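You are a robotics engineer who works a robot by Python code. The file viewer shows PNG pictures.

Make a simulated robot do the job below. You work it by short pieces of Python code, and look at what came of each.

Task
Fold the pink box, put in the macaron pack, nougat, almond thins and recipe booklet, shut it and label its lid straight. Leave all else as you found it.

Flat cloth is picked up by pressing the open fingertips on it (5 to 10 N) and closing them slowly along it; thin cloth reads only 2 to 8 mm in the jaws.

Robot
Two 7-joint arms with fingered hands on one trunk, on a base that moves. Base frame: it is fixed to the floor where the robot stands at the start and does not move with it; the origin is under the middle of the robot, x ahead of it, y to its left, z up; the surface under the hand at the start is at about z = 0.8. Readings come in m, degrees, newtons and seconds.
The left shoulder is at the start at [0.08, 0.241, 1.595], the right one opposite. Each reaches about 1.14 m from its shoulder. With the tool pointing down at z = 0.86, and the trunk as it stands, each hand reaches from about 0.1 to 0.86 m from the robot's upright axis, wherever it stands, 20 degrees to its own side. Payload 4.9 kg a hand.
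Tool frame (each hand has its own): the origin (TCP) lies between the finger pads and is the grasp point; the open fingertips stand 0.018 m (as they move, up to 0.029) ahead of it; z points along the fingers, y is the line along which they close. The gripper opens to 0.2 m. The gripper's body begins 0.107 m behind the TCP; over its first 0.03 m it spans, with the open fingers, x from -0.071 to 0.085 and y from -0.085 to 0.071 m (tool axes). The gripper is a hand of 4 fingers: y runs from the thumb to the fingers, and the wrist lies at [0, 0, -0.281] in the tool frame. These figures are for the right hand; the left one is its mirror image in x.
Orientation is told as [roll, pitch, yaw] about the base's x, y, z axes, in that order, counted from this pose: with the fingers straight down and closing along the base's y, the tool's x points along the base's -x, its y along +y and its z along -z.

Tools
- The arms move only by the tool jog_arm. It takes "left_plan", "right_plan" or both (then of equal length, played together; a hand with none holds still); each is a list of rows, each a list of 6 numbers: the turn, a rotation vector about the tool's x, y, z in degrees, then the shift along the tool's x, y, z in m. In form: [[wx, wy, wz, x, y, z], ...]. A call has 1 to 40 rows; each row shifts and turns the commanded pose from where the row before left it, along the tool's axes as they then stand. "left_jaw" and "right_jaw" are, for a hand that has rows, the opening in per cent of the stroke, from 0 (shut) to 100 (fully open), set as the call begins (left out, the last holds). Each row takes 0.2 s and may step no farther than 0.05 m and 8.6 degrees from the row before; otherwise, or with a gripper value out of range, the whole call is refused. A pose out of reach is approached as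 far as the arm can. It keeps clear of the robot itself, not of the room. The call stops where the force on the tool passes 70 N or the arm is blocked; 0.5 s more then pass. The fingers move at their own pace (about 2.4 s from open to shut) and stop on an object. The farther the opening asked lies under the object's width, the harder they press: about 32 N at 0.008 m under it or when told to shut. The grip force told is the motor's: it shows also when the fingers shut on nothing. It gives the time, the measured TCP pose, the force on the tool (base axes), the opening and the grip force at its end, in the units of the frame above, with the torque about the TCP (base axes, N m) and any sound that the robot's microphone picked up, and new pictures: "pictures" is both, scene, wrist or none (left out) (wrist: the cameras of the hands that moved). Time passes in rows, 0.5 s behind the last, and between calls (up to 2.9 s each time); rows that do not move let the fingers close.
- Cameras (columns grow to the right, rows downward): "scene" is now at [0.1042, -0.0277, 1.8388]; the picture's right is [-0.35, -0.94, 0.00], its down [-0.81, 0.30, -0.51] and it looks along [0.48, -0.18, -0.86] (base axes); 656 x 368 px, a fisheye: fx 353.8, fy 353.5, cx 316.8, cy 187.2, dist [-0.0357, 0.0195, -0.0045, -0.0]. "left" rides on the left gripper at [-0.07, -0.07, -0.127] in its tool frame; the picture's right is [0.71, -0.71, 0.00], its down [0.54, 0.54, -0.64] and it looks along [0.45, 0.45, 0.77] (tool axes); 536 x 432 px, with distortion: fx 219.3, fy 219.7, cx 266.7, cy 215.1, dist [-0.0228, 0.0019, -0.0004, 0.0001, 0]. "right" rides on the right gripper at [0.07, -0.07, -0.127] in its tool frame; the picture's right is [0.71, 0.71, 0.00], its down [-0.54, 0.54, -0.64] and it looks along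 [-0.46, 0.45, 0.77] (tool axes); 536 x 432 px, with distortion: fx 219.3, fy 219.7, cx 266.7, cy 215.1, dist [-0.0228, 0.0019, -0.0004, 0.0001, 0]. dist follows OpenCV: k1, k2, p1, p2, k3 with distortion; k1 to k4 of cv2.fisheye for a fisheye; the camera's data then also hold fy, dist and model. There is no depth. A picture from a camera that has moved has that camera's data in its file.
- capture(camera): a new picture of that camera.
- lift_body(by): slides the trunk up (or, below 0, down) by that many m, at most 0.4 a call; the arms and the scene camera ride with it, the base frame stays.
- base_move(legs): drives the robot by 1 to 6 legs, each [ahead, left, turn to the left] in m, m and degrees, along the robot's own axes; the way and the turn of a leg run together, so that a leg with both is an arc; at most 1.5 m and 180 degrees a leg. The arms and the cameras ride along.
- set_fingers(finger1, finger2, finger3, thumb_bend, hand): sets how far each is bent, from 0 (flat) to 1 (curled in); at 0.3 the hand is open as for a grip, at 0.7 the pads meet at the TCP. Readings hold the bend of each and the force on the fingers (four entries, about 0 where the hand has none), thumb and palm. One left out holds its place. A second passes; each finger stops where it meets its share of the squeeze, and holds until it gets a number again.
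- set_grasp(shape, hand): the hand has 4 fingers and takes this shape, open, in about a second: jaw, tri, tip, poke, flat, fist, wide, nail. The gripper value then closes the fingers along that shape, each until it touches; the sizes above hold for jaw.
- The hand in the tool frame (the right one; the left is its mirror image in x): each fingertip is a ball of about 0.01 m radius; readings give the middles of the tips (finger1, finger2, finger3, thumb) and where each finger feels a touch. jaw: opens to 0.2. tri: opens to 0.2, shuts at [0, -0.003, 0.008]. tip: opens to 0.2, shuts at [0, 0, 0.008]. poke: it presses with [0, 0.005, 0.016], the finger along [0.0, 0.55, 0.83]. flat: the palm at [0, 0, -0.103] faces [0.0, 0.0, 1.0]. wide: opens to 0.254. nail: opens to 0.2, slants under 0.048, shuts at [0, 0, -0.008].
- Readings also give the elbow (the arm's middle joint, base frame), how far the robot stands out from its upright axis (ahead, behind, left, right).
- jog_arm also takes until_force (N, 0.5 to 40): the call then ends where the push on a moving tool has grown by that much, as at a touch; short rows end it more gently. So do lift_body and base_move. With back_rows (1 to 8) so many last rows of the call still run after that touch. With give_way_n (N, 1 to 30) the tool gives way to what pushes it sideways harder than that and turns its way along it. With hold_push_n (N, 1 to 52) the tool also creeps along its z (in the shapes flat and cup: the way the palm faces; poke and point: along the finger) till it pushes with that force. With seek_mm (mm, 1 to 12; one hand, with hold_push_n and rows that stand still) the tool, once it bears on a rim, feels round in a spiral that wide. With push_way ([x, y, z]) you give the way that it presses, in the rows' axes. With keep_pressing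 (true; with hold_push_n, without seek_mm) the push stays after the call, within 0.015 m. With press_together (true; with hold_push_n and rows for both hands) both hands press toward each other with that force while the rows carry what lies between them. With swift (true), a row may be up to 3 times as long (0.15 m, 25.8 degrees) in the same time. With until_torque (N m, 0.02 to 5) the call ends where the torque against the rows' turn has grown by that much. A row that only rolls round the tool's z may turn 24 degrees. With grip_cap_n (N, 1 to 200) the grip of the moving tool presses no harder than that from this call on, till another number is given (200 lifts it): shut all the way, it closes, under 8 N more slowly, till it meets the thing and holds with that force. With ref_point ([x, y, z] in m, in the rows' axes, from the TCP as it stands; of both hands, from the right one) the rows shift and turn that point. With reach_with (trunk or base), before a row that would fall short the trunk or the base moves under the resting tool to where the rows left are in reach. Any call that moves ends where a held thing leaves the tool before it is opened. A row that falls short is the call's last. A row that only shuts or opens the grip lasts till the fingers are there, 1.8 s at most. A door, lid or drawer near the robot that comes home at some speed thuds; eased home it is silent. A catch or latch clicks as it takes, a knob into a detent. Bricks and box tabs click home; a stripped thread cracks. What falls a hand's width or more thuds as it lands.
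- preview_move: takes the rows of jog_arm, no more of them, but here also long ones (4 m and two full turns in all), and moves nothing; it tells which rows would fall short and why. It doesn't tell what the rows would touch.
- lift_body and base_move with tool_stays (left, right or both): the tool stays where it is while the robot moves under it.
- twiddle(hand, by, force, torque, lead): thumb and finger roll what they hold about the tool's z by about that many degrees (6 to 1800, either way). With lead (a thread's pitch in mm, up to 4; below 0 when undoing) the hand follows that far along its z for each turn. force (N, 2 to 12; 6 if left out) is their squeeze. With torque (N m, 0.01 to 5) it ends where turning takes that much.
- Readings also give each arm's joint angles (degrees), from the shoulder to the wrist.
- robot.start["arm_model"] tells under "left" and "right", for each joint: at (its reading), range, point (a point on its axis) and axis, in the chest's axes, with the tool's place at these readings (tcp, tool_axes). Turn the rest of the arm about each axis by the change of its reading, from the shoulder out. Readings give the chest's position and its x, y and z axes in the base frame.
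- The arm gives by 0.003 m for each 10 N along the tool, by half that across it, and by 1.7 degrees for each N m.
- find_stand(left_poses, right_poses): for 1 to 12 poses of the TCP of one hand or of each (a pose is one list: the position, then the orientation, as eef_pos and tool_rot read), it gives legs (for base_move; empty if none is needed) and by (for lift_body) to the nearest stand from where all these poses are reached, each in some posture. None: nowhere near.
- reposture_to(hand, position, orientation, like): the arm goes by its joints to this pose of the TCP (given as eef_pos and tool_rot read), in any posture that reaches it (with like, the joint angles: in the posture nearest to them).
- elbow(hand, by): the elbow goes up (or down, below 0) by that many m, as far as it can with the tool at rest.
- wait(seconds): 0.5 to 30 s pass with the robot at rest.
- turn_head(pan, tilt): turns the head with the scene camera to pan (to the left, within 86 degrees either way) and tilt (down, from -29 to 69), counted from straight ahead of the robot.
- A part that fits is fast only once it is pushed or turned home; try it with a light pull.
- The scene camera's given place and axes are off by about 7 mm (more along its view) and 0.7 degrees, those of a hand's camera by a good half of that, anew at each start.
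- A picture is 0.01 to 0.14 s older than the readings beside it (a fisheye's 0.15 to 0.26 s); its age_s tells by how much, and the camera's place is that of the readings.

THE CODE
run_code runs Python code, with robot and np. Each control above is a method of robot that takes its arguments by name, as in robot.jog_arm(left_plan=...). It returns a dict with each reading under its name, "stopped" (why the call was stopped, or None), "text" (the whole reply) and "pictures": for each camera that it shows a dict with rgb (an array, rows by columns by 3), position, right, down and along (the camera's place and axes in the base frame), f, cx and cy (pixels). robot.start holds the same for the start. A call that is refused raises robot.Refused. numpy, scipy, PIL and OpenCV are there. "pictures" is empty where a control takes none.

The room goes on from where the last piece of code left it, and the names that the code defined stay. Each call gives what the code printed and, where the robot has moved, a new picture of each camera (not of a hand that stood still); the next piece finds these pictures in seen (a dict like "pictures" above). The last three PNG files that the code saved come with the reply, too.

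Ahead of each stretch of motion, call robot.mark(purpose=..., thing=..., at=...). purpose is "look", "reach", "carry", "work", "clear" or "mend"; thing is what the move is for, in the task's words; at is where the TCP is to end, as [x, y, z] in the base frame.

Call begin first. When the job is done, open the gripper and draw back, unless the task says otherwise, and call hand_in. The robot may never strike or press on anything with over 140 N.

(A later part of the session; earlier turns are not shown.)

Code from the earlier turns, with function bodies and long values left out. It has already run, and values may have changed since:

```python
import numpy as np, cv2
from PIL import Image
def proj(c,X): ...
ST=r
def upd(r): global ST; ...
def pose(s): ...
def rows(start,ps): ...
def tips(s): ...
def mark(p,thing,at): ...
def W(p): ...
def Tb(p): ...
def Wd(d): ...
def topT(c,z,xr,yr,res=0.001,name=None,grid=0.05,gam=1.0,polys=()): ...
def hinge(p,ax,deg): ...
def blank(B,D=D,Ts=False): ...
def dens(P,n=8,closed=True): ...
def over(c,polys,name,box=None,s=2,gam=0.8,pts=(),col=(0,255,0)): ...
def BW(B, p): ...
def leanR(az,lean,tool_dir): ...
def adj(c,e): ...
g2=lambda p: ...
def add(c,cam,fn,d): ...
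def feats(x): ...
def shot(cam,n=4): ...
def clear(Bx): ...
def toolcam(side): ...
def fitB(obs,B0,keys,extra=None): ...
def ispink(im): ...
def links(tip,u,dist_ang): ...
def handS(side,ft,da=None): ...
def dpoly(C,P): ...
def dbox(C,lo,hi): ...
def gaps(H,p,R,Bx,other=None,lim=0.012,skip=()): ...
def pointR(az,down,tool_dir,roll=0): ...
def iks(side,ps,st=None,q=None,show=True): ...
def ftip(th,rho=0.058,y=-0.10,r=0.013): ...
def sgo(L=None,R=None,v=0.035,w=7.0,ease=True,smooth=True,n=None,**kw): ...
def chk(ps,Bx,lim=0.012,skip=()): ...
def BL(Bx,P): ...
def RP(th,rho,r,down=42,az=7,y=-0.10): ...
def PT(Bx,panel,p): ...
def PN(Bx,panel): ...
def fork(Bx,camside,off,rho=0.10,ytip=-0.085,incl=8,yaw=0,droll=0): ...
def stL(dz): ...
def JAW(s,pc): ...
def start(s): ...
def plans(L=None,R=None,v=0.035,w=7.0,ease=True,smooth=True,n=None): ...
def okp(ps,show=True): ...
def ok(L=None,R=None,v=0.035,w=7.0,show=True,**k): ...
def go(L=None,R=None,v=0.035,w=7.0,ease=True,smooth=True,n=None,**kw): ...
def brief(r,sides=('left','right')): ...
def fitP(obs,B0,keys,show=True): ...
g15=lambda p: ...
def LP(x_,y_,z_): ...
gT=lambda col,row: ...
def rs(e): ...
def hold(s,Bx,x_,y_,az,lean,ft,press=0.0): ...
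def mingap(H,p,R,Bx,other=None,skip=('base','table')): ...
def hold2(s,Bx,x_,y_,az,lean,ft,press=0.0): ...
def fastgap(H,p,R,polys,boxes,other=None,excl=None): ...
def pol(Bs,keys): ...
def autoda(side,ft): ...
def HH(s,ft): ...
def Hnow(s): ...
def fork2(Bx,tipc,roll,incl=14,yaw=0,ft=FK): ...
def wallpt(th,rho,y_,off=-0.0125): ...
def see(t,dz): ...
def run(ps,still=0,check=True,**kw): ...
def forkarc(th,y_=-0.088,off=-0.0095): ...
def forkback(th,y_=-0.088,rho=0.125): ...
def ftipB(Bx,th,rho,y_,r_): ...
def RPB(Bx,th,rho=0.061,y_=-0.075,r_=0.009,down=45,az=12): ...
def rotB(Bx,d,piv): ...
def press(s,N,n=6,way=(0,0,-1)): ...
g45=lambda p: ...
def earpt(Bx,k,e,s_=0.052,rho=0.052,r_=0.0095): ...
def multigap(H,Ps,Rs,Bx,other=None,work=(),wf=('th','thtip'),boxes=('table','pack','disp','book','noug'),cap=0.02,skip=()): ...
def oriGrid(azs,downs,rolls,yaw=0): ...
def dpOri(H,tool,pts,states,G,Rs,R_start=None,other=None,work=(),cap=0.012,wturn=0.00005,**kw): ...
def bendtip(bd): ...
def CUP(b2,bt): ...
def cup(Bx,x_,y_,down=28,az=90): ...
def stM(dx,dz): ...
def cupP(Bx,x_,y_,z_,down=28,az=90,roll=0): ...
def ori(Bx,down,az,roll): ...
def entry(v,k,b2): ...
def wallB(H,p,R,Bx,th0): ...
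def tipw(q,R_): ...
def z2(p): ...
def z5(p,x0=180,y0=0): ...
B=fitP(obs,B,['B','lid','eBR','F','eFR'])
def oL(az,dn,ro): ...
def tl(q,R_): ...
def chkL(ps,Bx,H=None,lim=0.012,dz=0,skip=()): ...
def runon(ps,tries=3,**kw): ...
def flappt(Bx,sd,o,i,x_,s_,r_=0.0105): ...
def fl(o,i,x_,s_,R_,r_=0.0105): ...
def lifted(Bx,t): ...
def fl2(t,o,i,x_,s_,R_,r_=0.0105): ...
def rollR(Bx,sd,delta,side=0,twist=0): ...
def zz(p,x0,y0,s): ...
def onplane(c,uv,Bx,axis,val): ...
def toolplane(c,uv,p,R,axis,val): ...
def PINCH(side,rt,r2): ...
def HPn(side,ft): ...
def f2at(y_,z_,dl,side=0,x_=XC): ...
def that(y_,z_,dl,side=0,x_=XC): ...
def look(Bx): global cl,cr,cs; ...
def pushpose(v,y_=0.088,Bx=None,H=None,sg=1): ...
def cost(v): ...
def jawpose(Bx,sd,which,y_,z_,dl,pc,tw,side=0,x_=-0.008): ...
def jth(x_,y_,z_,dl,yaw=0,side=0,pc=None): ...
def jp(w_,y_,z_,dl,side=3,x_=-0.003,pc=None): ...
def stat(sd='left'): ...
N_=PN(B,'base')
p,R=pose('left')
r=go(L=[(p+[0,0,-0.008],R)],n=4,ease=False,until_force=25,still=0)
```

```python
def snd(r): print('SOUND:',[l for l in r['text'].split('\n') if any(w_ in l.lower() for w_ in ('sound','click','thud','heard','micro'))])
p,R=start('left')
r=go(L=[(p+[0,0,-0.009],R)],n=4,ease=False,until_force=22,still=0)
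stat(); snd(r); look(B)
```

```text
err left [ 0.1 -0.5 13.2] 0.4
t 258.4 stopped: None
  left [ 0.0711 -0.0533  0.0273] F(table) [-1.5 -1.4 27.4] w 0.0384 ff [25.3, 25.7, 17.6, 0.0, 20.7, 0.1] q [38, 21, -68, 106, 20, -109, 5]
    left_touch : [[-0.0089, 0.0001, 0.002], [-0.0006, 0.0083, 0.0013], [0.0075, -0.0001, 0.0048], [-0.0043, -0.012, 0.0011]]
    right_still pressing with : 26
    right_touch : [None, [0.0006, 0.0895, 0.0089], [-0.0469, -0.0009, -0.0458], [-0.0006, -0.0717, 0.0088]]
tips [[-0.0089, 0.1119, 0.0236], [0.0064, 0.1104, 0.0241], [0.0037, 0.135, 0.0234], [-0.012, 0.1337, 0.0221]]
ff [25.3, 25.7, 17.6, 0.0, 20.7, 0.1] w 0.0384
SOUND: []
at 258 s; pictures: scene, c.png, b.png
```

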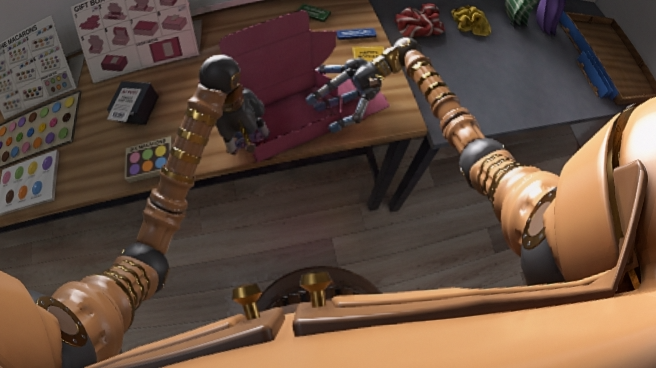

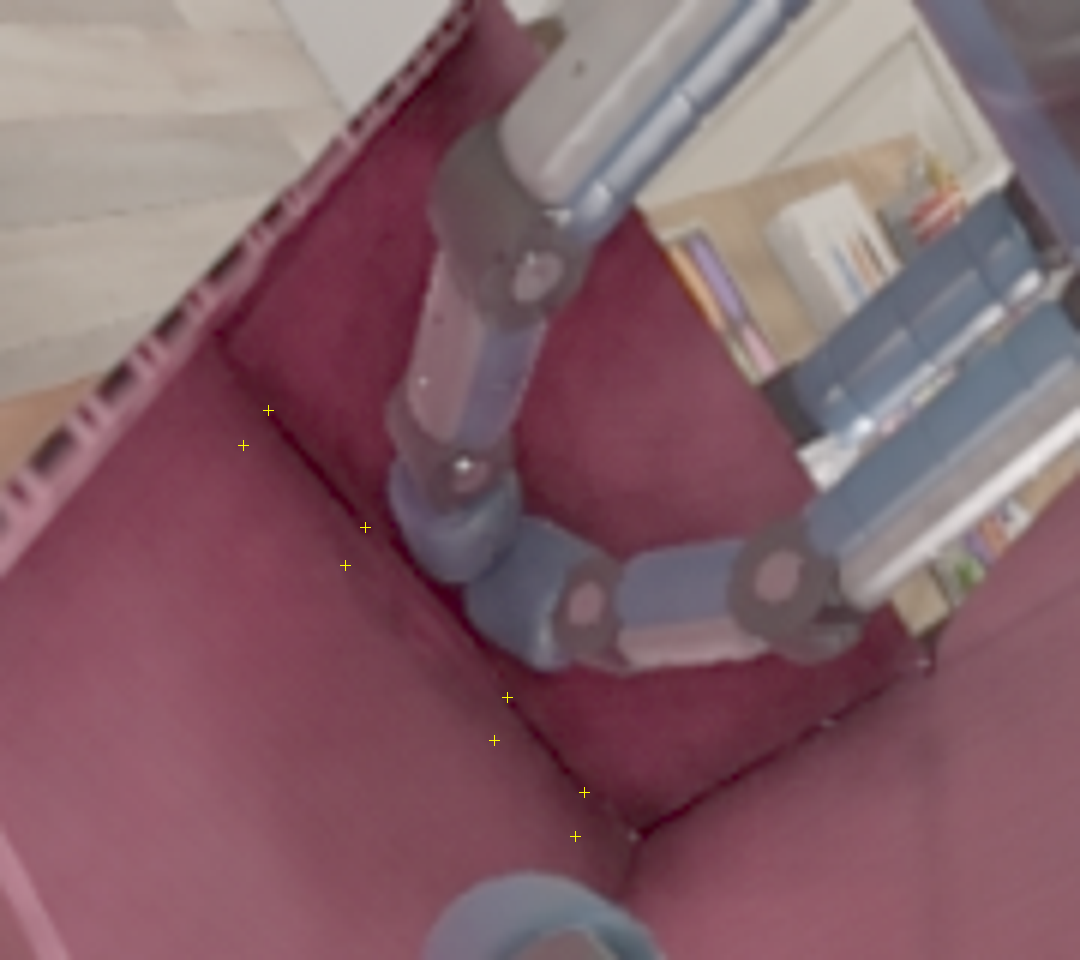

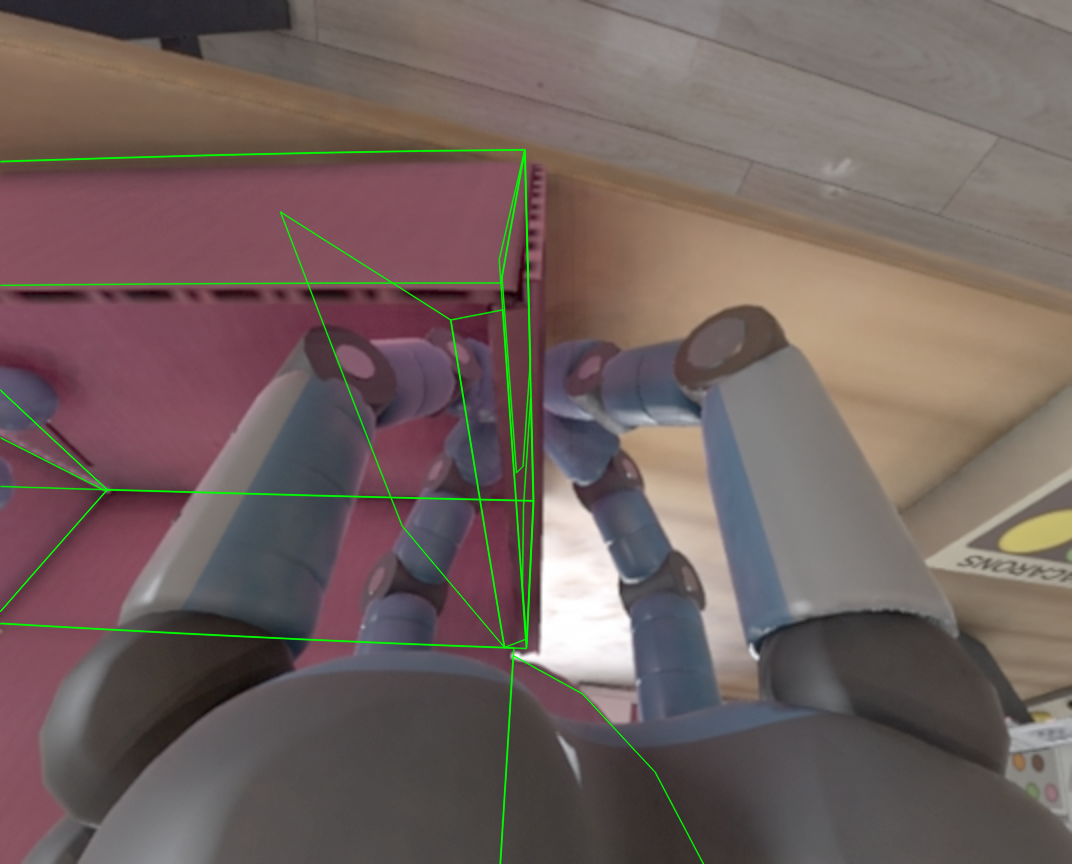

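```python
cl=shot('left',12); cr=shot('right',16)
def zoomc(c,box,s,name,lo=None,hi=None,pts=(),ch=None):
    x0,y0,x1,y1=box; a_=c['rgb'][y0:y1,x0:x1].astype(float)
    if ch is not None: a_=np.repeat(a_[...,ch:ch+1],3,2)
    lo=np.percentile(a_,1) if lo is None else lo; hi=np.percentile(a_,90) if hi is None else hi
    a_=(np.clip((a_-lo)/(hi-lo),0,1)**0.8*255).astype(np.uint8)
    im=np.array(Image.fromarray(a_).resize((int((x1-x0)*s),int((y1-y0)*s)),Image.BICUBIC))
    for p_ in pts:
        u=(proj(c,np.asarray(p_))-[x0,y0]+0.5)*s-0.5; cv2.drawMarker(im,(int(round(u[0])),int(round(u[1]))),(255,255,0),0,8,1)
    Image.fromarray(im).save(name)
zoomc(cl,(215,70,305,170),10,'a.png',0,150)
zoomc(cr,(245,45,345,155),9,'c.png',20,110,ch=0)
zoomc(cl,(215,230,305,340),9,'b.png',0,130)
```

```text
at 258 s; pictures: a.png, c.png, b.png
```

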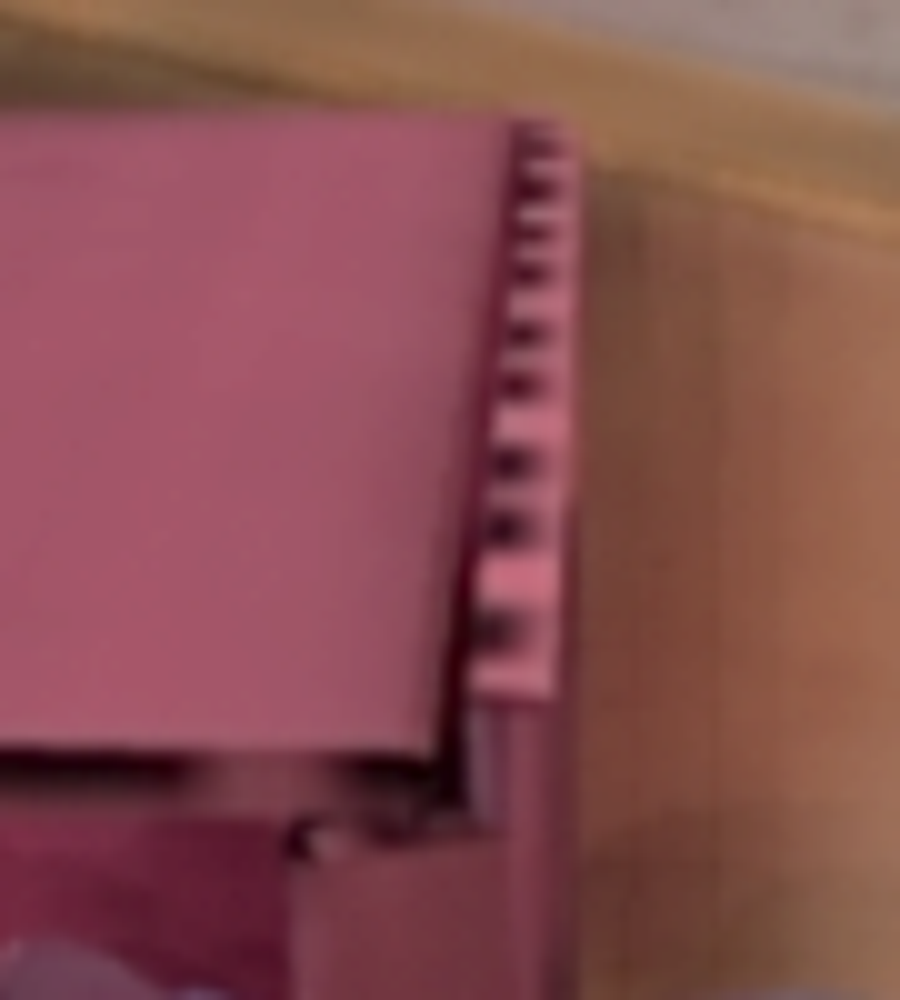

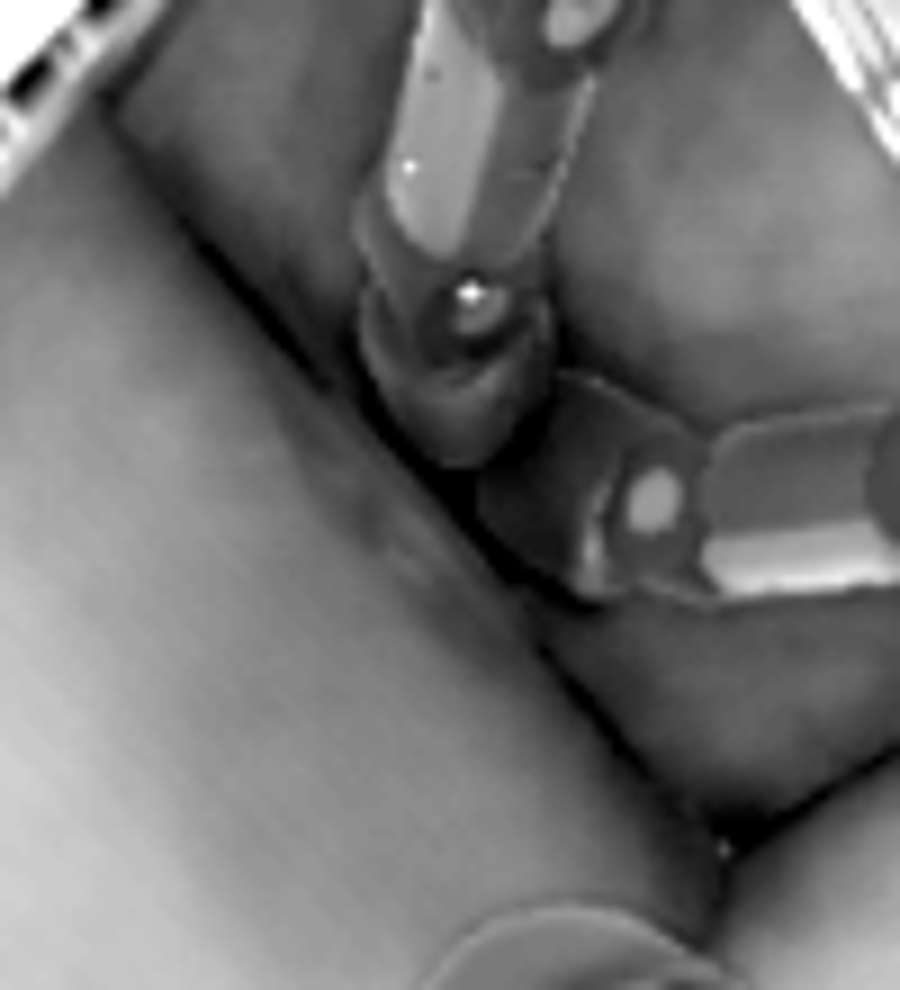

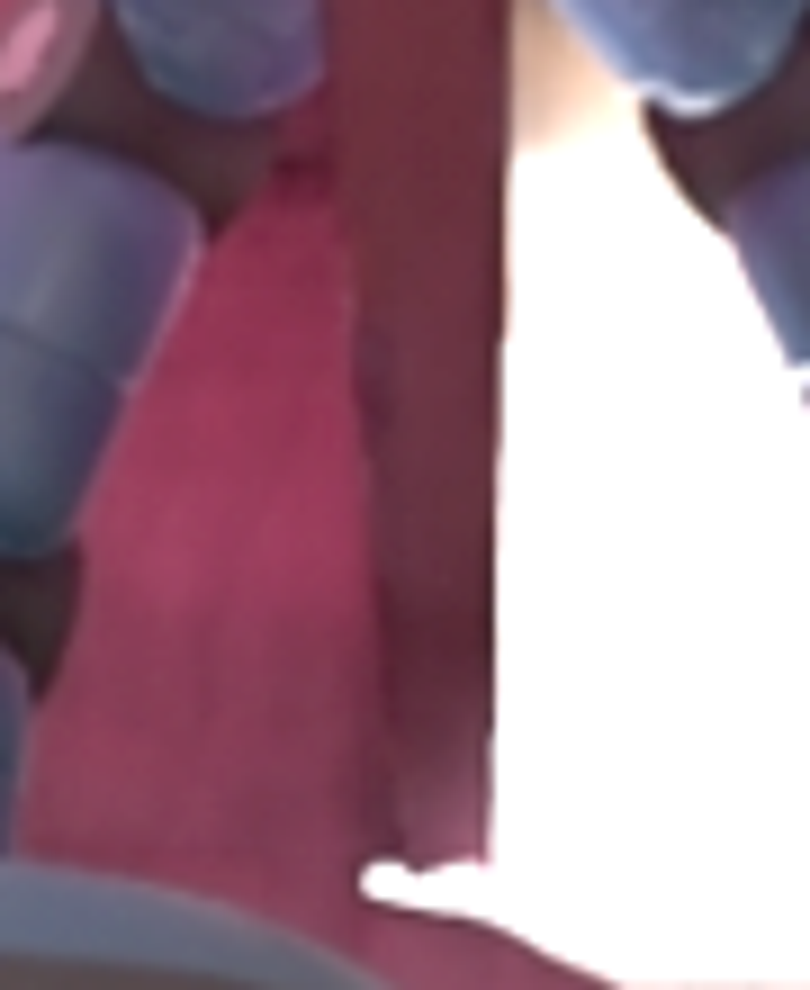

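```python
p,R=start('left'); print(BL(B,p))
r=go(L=[(p+[0,0,0.004],R)],n=2,ease=False,grip_cap_n=8,left_jaw=0,still=4)
stat(); snd(r); print(r['left_finger_force']); look(B)
```

```text
[-0.0009  0.1226  0.0101]
t 260.3 stopped: stopped in row 6 (left hand): the held thing left the tool; the commanded pose is now the measured one
  left [ 0.0725 -0.0545  0.0232] F(table) [-0.4 -2.2  7.2] w 0.0335 ff [1.3, 2.4, 3.1, 0.0, 0.2, 0.0] q [38, 21, -68, 106, 20, -108, 5]
    left_touch : [[-0.0117, -0.0056, 0.003], [0.0042, 0.0089, 0.0024], [0.0114, 0.0023, 0.0038], [-0.0069, -0.0136, 0.0043]]
    right_still pressing with : 26
    right_touch : [None, [0.0021, 0.0882, 0.0094], [-0.047, -0.0012, -0.0461], [-0.0005, -0.0715, 0.0081]]
tips [[-0.0112, 0.1078, 0.0163], [0.0094, 0.1091, 0.0174], [0.0113, 0.1337, 0.0165], [-0.014, 0.1348, 0.0127]]
ff [1.3, 2.4, 3.1, 0.0, 0.2, 0.0] w 0.0335
SOUND: []
8.4
at 260 s; pictures: scene, left, c.png, b.png
```

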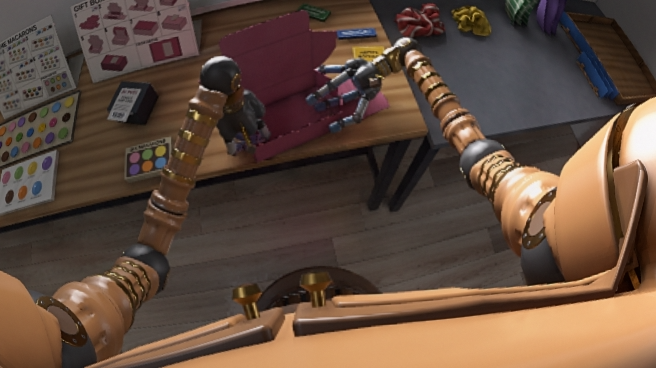

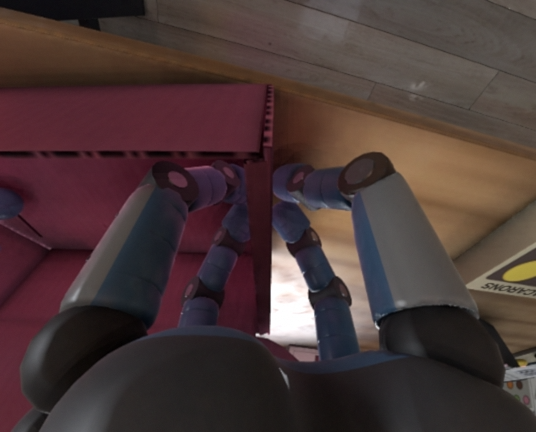

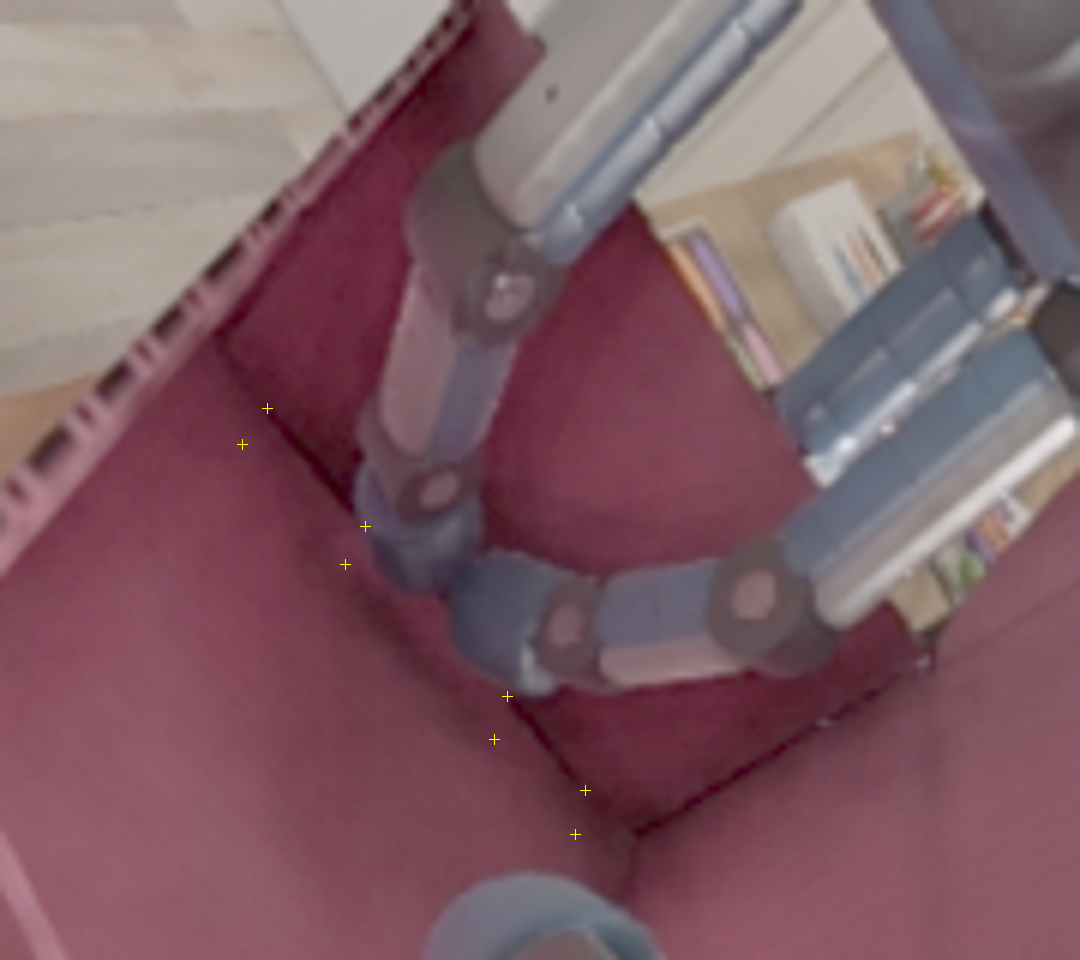

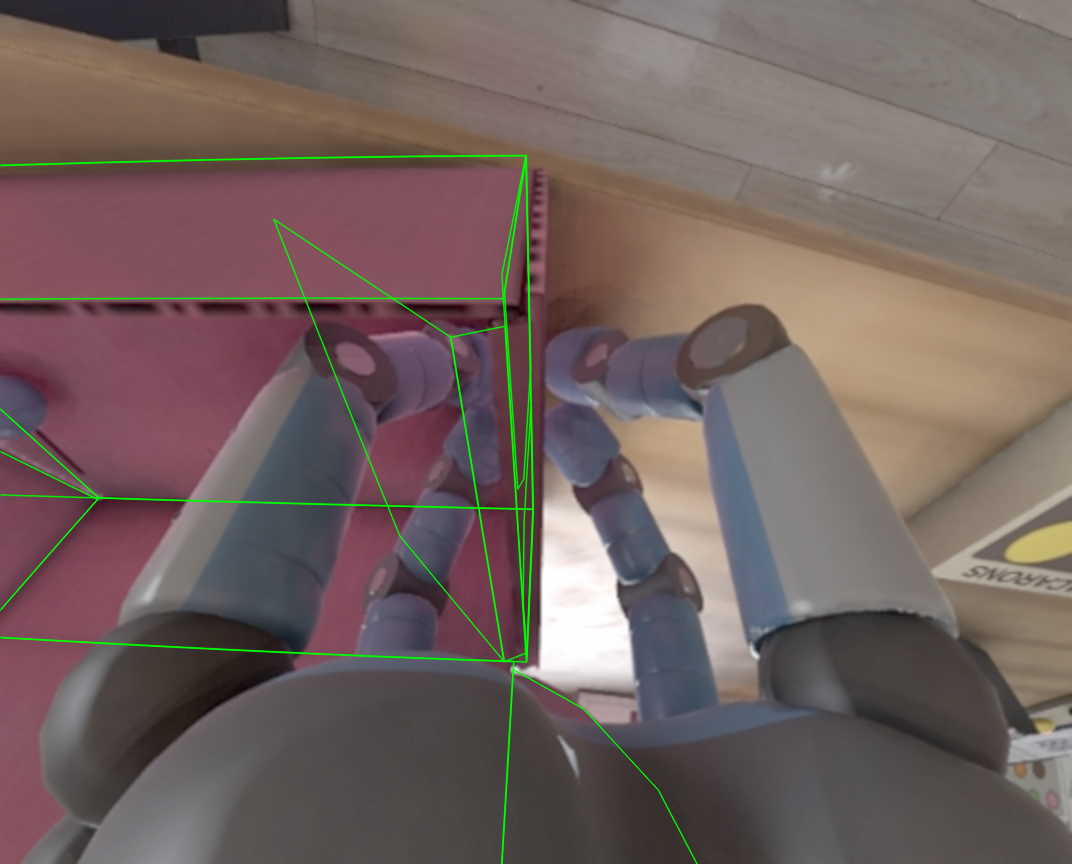

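```python
p,R=pose('left'); pb=BL(B,p)
r=go(L=[(BW(B,[pb[0],0.1215,0.045]),R)],n=4,ease=False,grip_cap_n=200,left_jaw=20)
stat(); snd(r); look(B)
cr=shot('right',16); zoomc(cr,(245,45,345,155),9,'a.png',20,110,ch=0)
```

```text
err left [-0.1  2.1 -0. ] 0.1
t 261.6 stopped: None
  left [ 0.0722 -0.0515  0.049 ] F(table) [-0.3  1.  -1.1] w 0.0395 ff [0.1, 0.1, 0.0, 0.0, 0.1, 0.1] q [36, 22, -67, 108, 21, -112, 6]
    right_still pressing with : 26
    right_touch : [None, [0.0023, 0.0851, 0.0108], [-0.048, -0.0027, -0.0464], [0.0004, -0.0746, 0.0074]]
tips [[-0.0199, 0.1019, 0.0367], [0.0209, 0.1032, 0.0393], [0.0223, 0.1449, 0.0376], [-0.0198, 0.1451, 0.0348]]
ff [0.1, 0.1, 0.0, 0.0, 0.1, 0.1] w 0.0395
SOUND: []
at 262 s; pictures: scene, right, left, c.png, b.png, a.png
```

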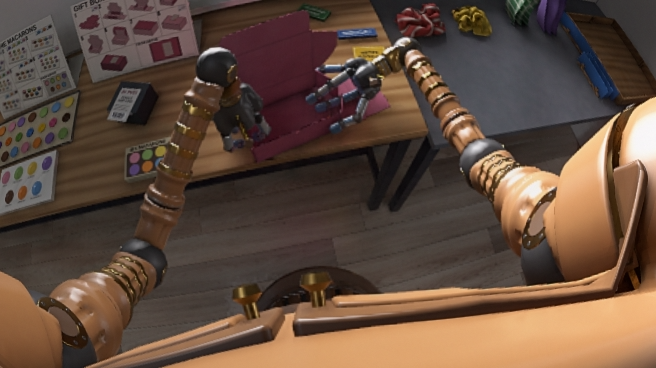

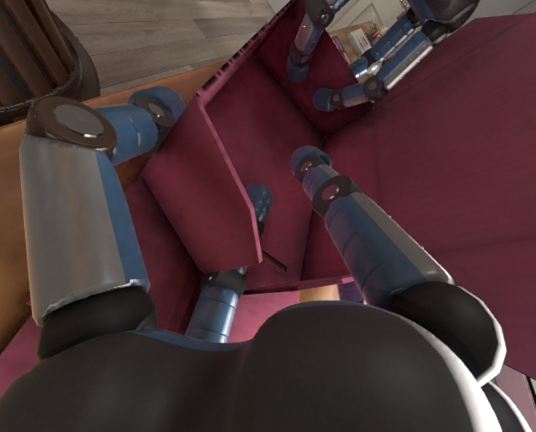

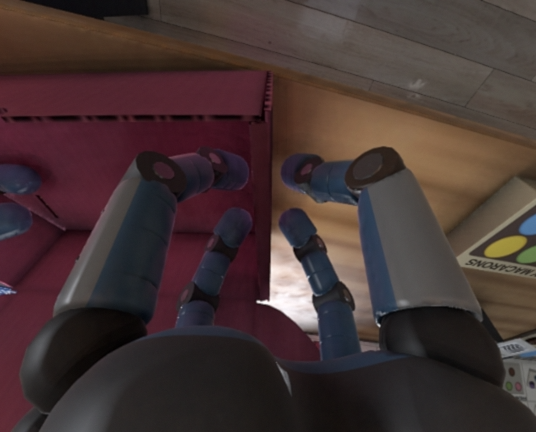

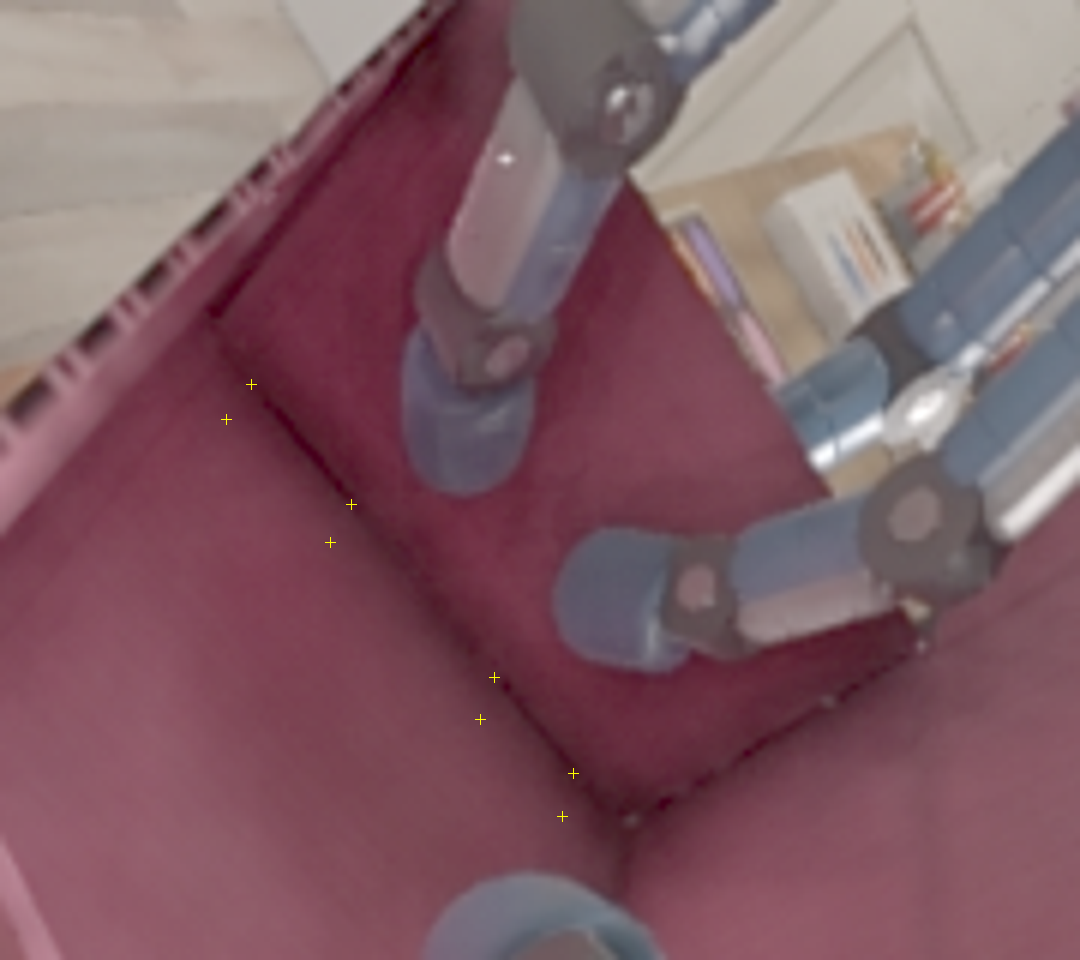

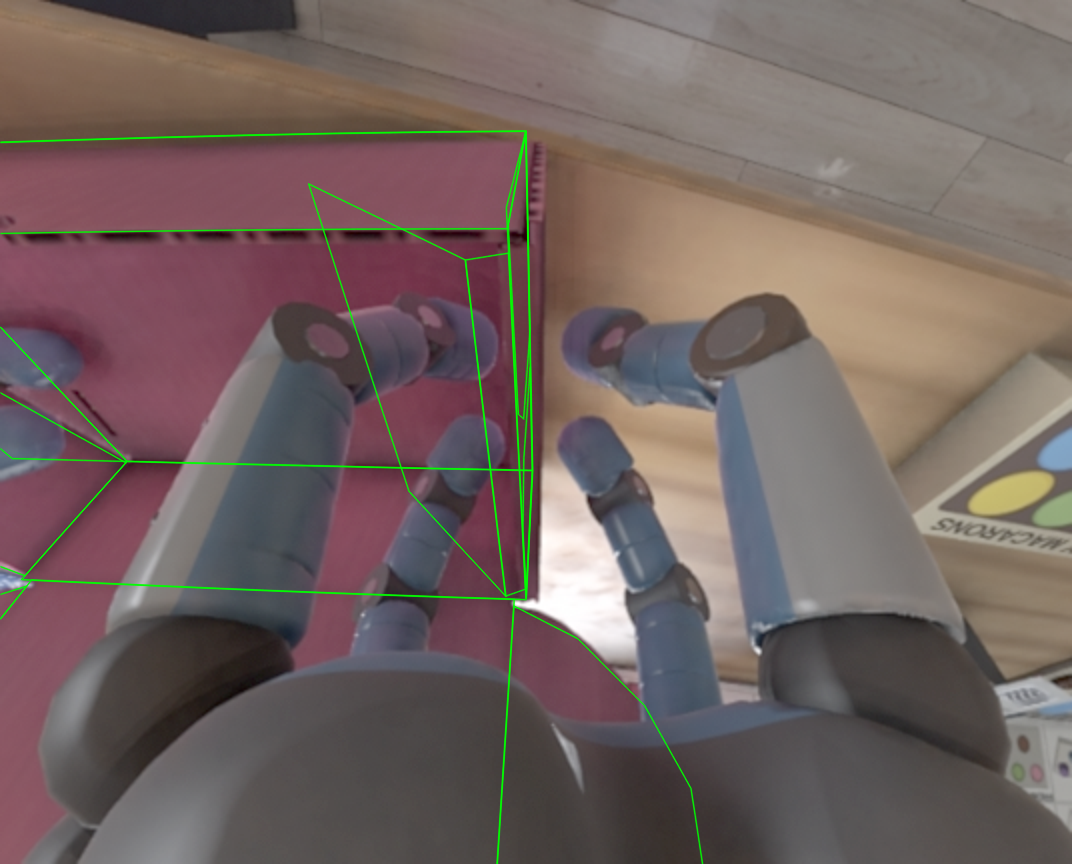

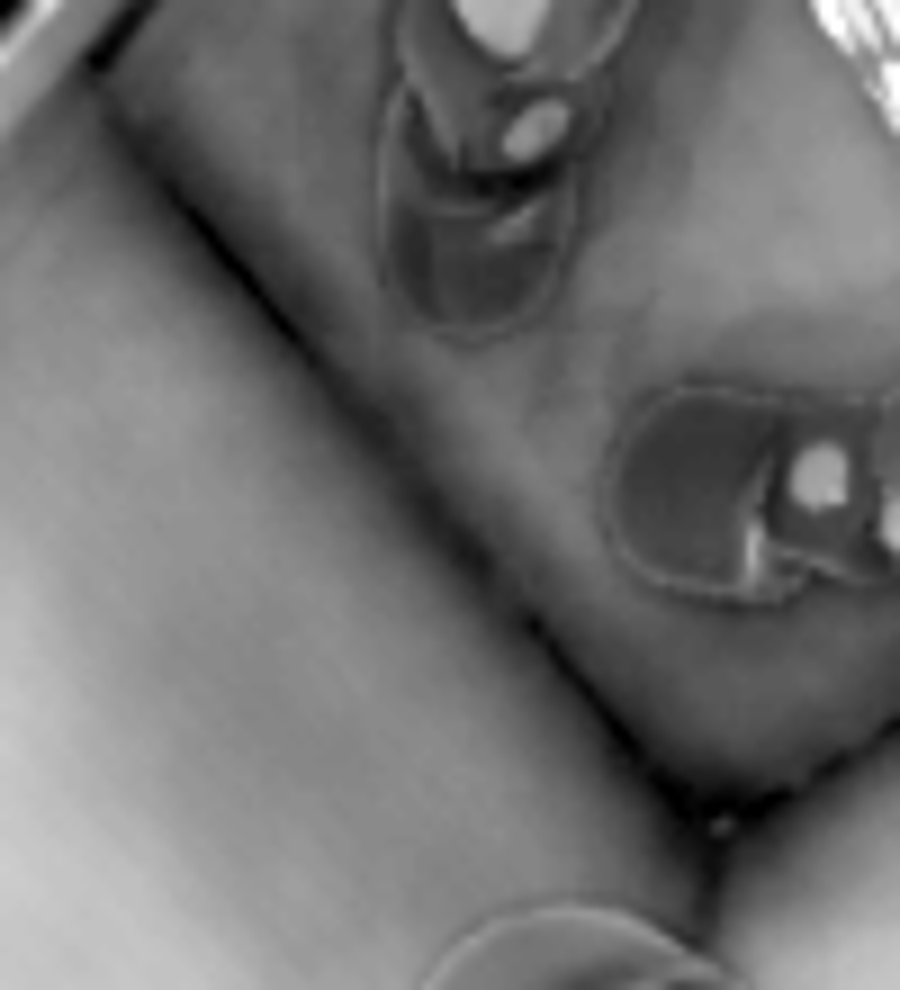

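```python
p,R=pose('left')
mark('work','pink box left wall top',BW(B,[0,0.1245,0.095]))
r=go(L=[(BW(B,[0.0,0.1235,0.108]),R)],v=0.025)
r=go(L=[(BW(B,[0.0,0.1245,0.104]),R)],n=2,ease=False,left_jaw=3)
stat()
p,R=pose('left')
r=go(L=[(p+[0,0,-0.028],R)],n=7,ease=False,until_force=25)
stat(); snd(r); look(B)
```

```text
err left [-0.6  0.1 -0.5] 0.1
t 263.1 stopped: None
  left [ 0.0711 -0.0517  0.1115] F(table) [-0.3  1.   0. ] w 0.0397 ff [0.1, 0.0, 0.0, 0.0, 0.0, 0.0] q [37, 32, -71, 113, 32, -116, 16]
    right_still pressing with : 26
    right_touch : [None, [0.0023, 0.087, 0.0093], [-0.0474, -0.0018, -0.0464], [0.0004, -0.0743, 0.0078]]
  err left [-0.3  2.3 -1.3] 0.1
t 264.0 stopped: None
  left [ 0.0711 -0.0485  0.1067] F(table) [-0.2  0.4 -0.4] w 0.0123 ff [0.0, 0.1, 0.0, 0.0, 0.0, 0.0] q [39, 34, -75, 113, 35, -114, 18]
    right_still pressing with : 26
    right_touch : [None, [0.0024, 0.0865, 0.0104], [-0.0473, -0.0017, -0.0461], [-0.0002, -0.0734, 0.0078]]
tips [[-0.0093, 0.1163, 0.0955], [0.0092, 0.117, 0.0965], [0.0109, 0.1361, 0.0963], [-0.0094, 0.1364, 0.0944]]
ff [0.0, 0.1, 0.0, 0.0, 0.0, 0.0] w 0.0123
t 265.7 stopped: stopped in row 5 (left hand): the force on the tool changed by as much as was asked; the commanded pose now lies on the row's line, as far along as the tool got
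  left [ 0.0721 -0.053   0.0977] F(table) [ 0.1 -1.3  0.6] w 0.0059 ff [0.1, 0.0, 0.0, 0.1, 0.1, 0.0] q [41, 39, -81, 112, 40, -109, 23]
    right_still pressing with : 26
    right_touch : [None, [0.0031, 0.0878, 0.01], [-0.0475, -0.0023, -0.0457], [-0.0001, -0.0741, 0.0078]]
tips [[-0.0095, 0.1122, 0.0845], [0.01, 0.1118, 0.0866], [0.0088, 0.1306, 0.0858], [-0.0081, 0.1312, 0.0842]]
ff [0.1, 0.0, 0.0, 0.1, 0.1, 0.0] w 0.0059
SOUND: []
at 266 s; pictures: scene, left, c.png, b.png
```

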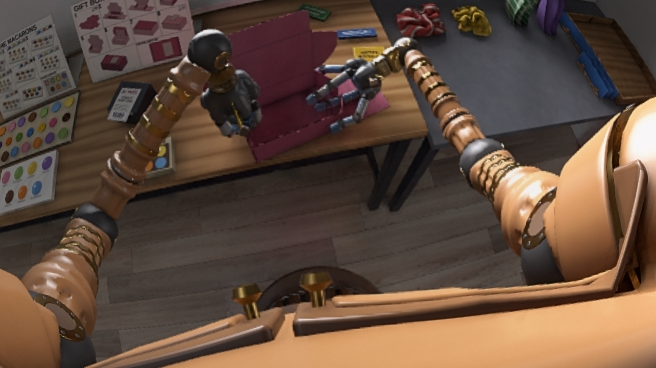

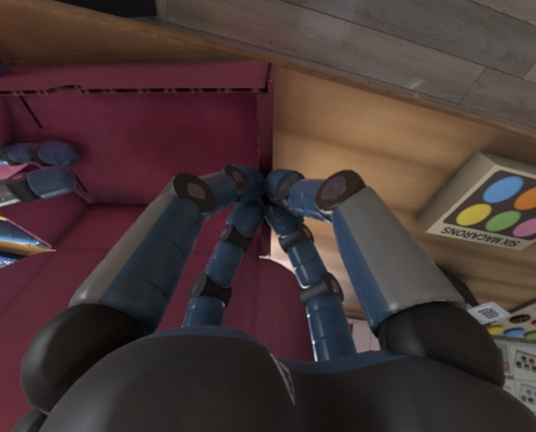

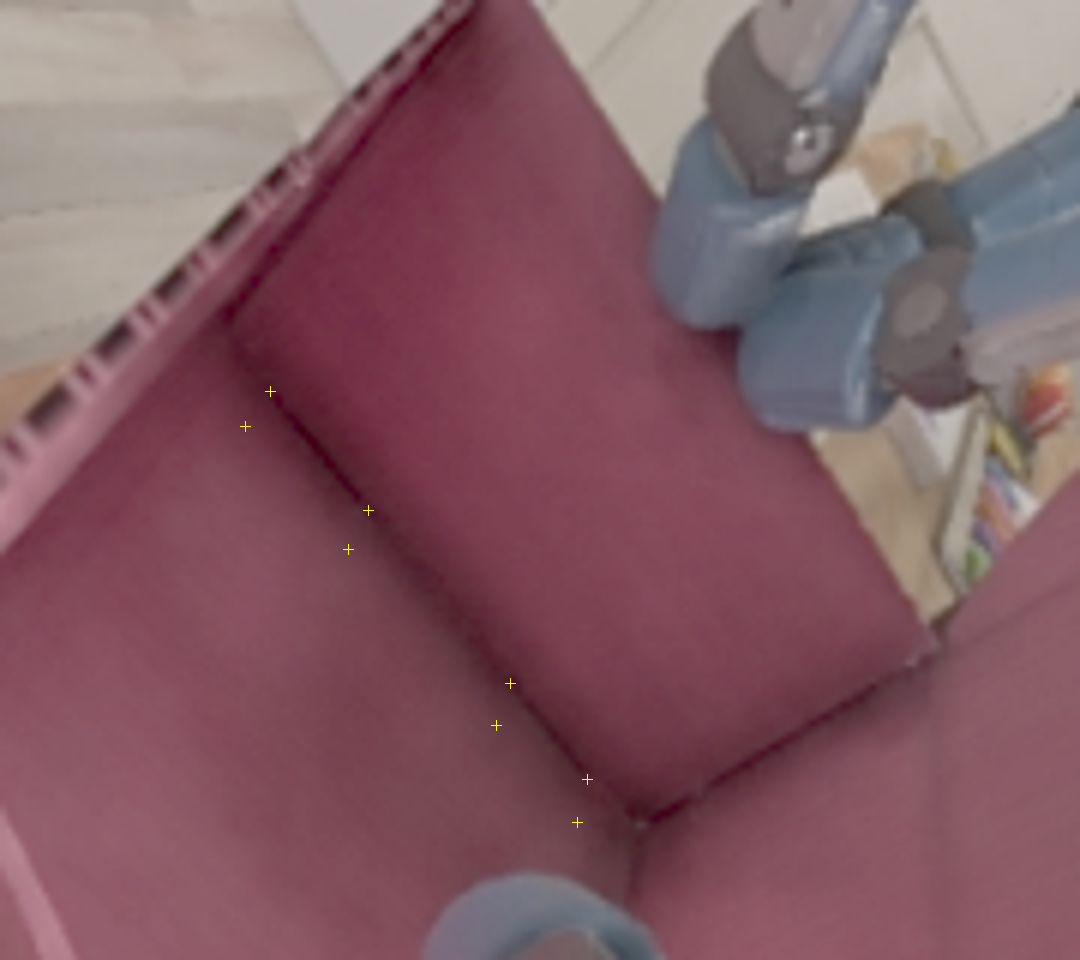

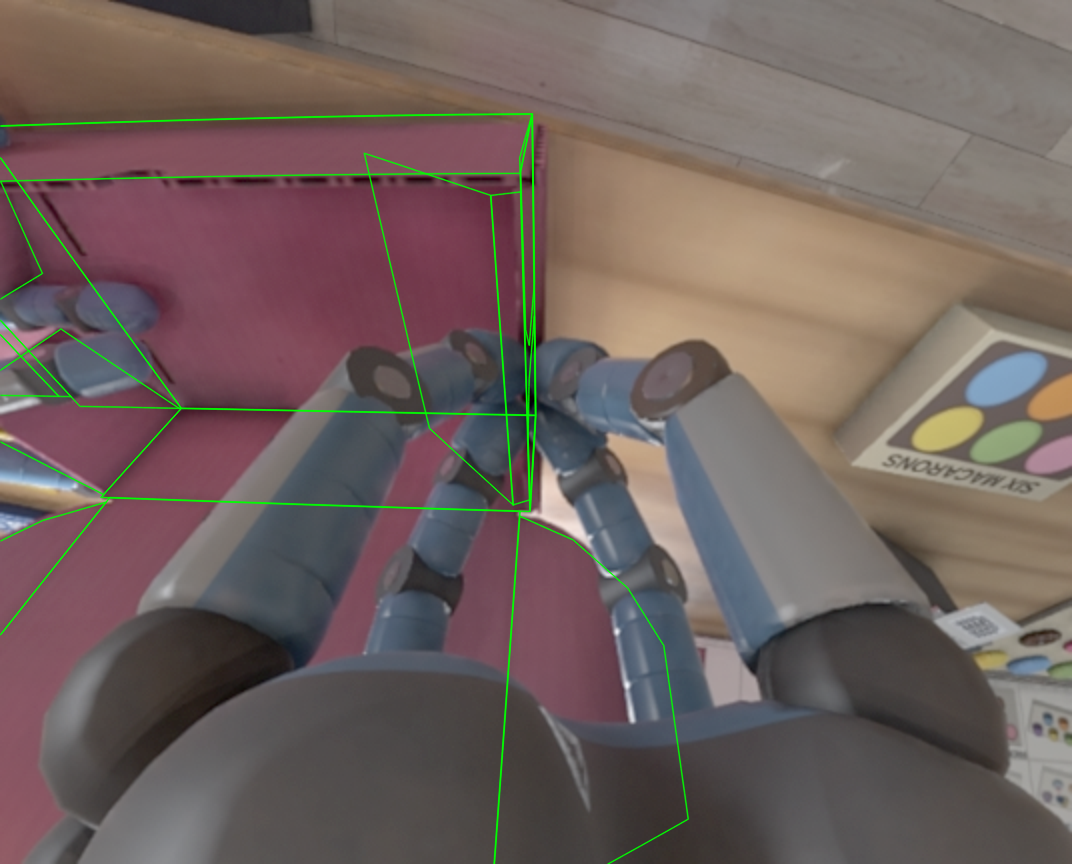

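```python
p,R=pose('left')
r=upd(robot.jog_arm(left_plan=[[0.]*6]*6,hold_push_n=38,push_way=[float(v) for v in R.T@np.array([0,0,-1.])]))
brief(r,('left',)); stat(); snd(r); print(r['text'][:300])
cr=shot('right',16); zoomc(cr,(245,0,385,155),7,'a.png',20,110,ch=0)
```

```text
t 267.4 stopped: None
  left [ 0.0731 -0.0509  0.0959] F(table) [ 0.8  1.3 29.1] w 0.0058 ff [9.1, 5.8, 38.0, 0.0, 0.0, 0.0] q [42, 38, -81, 112, 38, -108, 23]
    left_touch : [[-0.0114, -0.0021, 0.016], [0.0014, 0.0114, 0.0179], [0.008, 0.004, 0.0168], None]
    right_still pressing with : 26
    right_touch : [None, [0.0015, 0.0866, 0.0094], [-0.0476, -0.0022, -0.0457], [0.0001, -0.0738, 0.0082]]
tips [[-0.0073, 0.1119, 0.0824], [0.0106, 0.1127, 0.084], [0.009, 0.1313, 0.0855], [-0.0065, 0.1329, 0.0823]]
ff [9.1, 5.8, 38.0, 0.0, 0.0, 0.0] w 0.0058
SOUND: []
t: 267.4
left_eef_pos: [0.4761, -0.0648, 0.8959]
left_tool_rot: [4.8, 1.5, -133.6]
left_force: [1.3, 2.1, 39.6]
left_mean force: [1.06, 1.15, 29.12]
left_torque: [0.11, -0.35, 0.09]
left_grip_width: 0.0058
left_finger_force: 0.0
left_shape: jaw
left_bend: [0.68, 0.68, 0.7, 0.69]
left_finger forces:
at 267 s; pictures: scene, a.png
```

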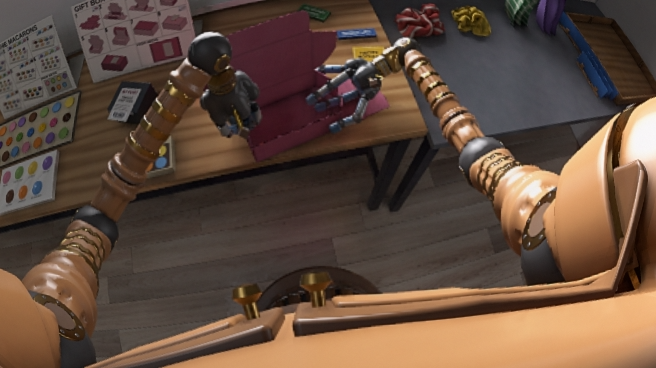

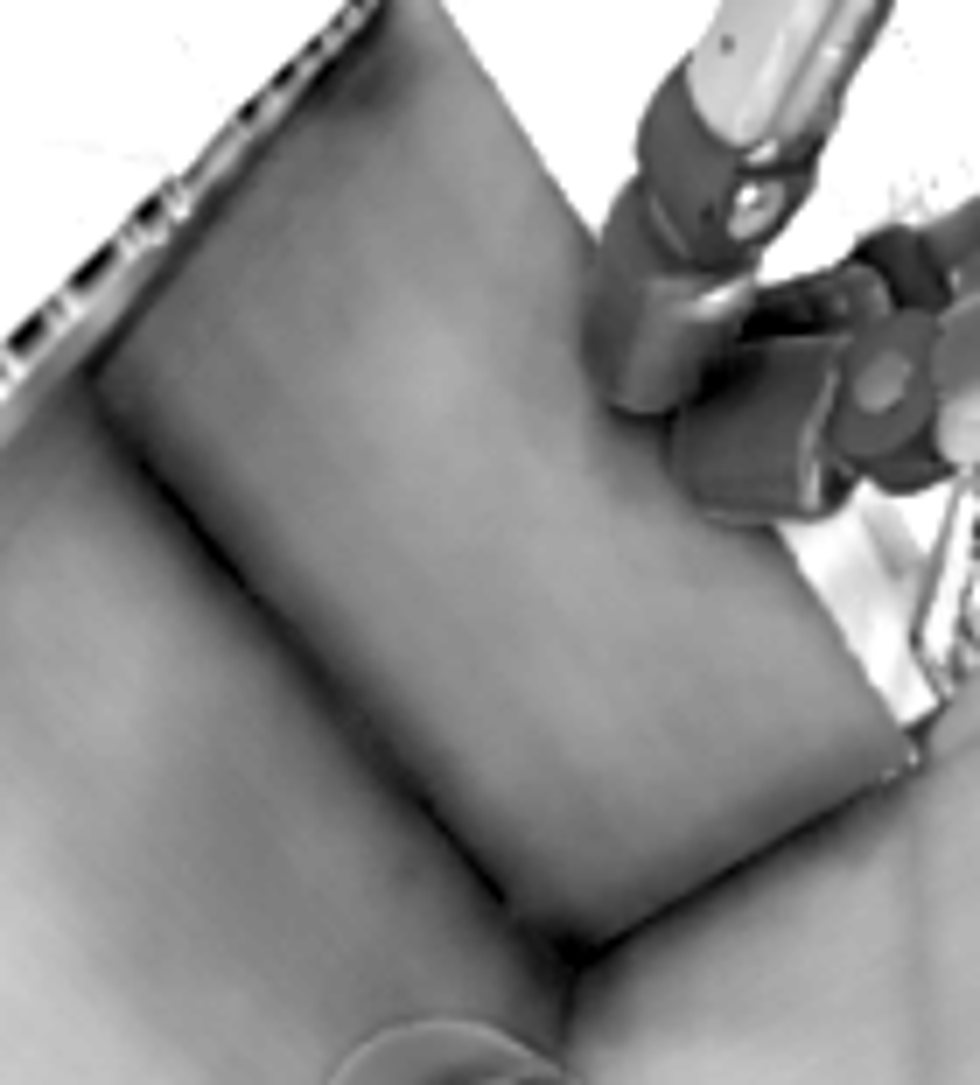

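```python
p,R=pose('left')
for t_ in ST['left_touch']:
    if t_ is not None: print(BL(B,p+R@np.array(t_)).round(4))
cl=shot('left',12); cs=shot('scene',8)
zoomc(cl,(215,50,305,170),8,'a.png',0,140)
zoomc(cl,(0,60,140,260),5,'b.png',0,140)
cap=robot.capture(camera='left'); print({k:v for k,v in cap.items() if k!='pictures'})
```

```text
[-0.0067  0.1167  0.0755]
[0.012  0.1163 0.0751]
[0.0113 0.1262 0.0757]
{'stopped': None, 'text': 'taken', 'taken': ''}
at 267 s; pictures: a.png, b.png
```

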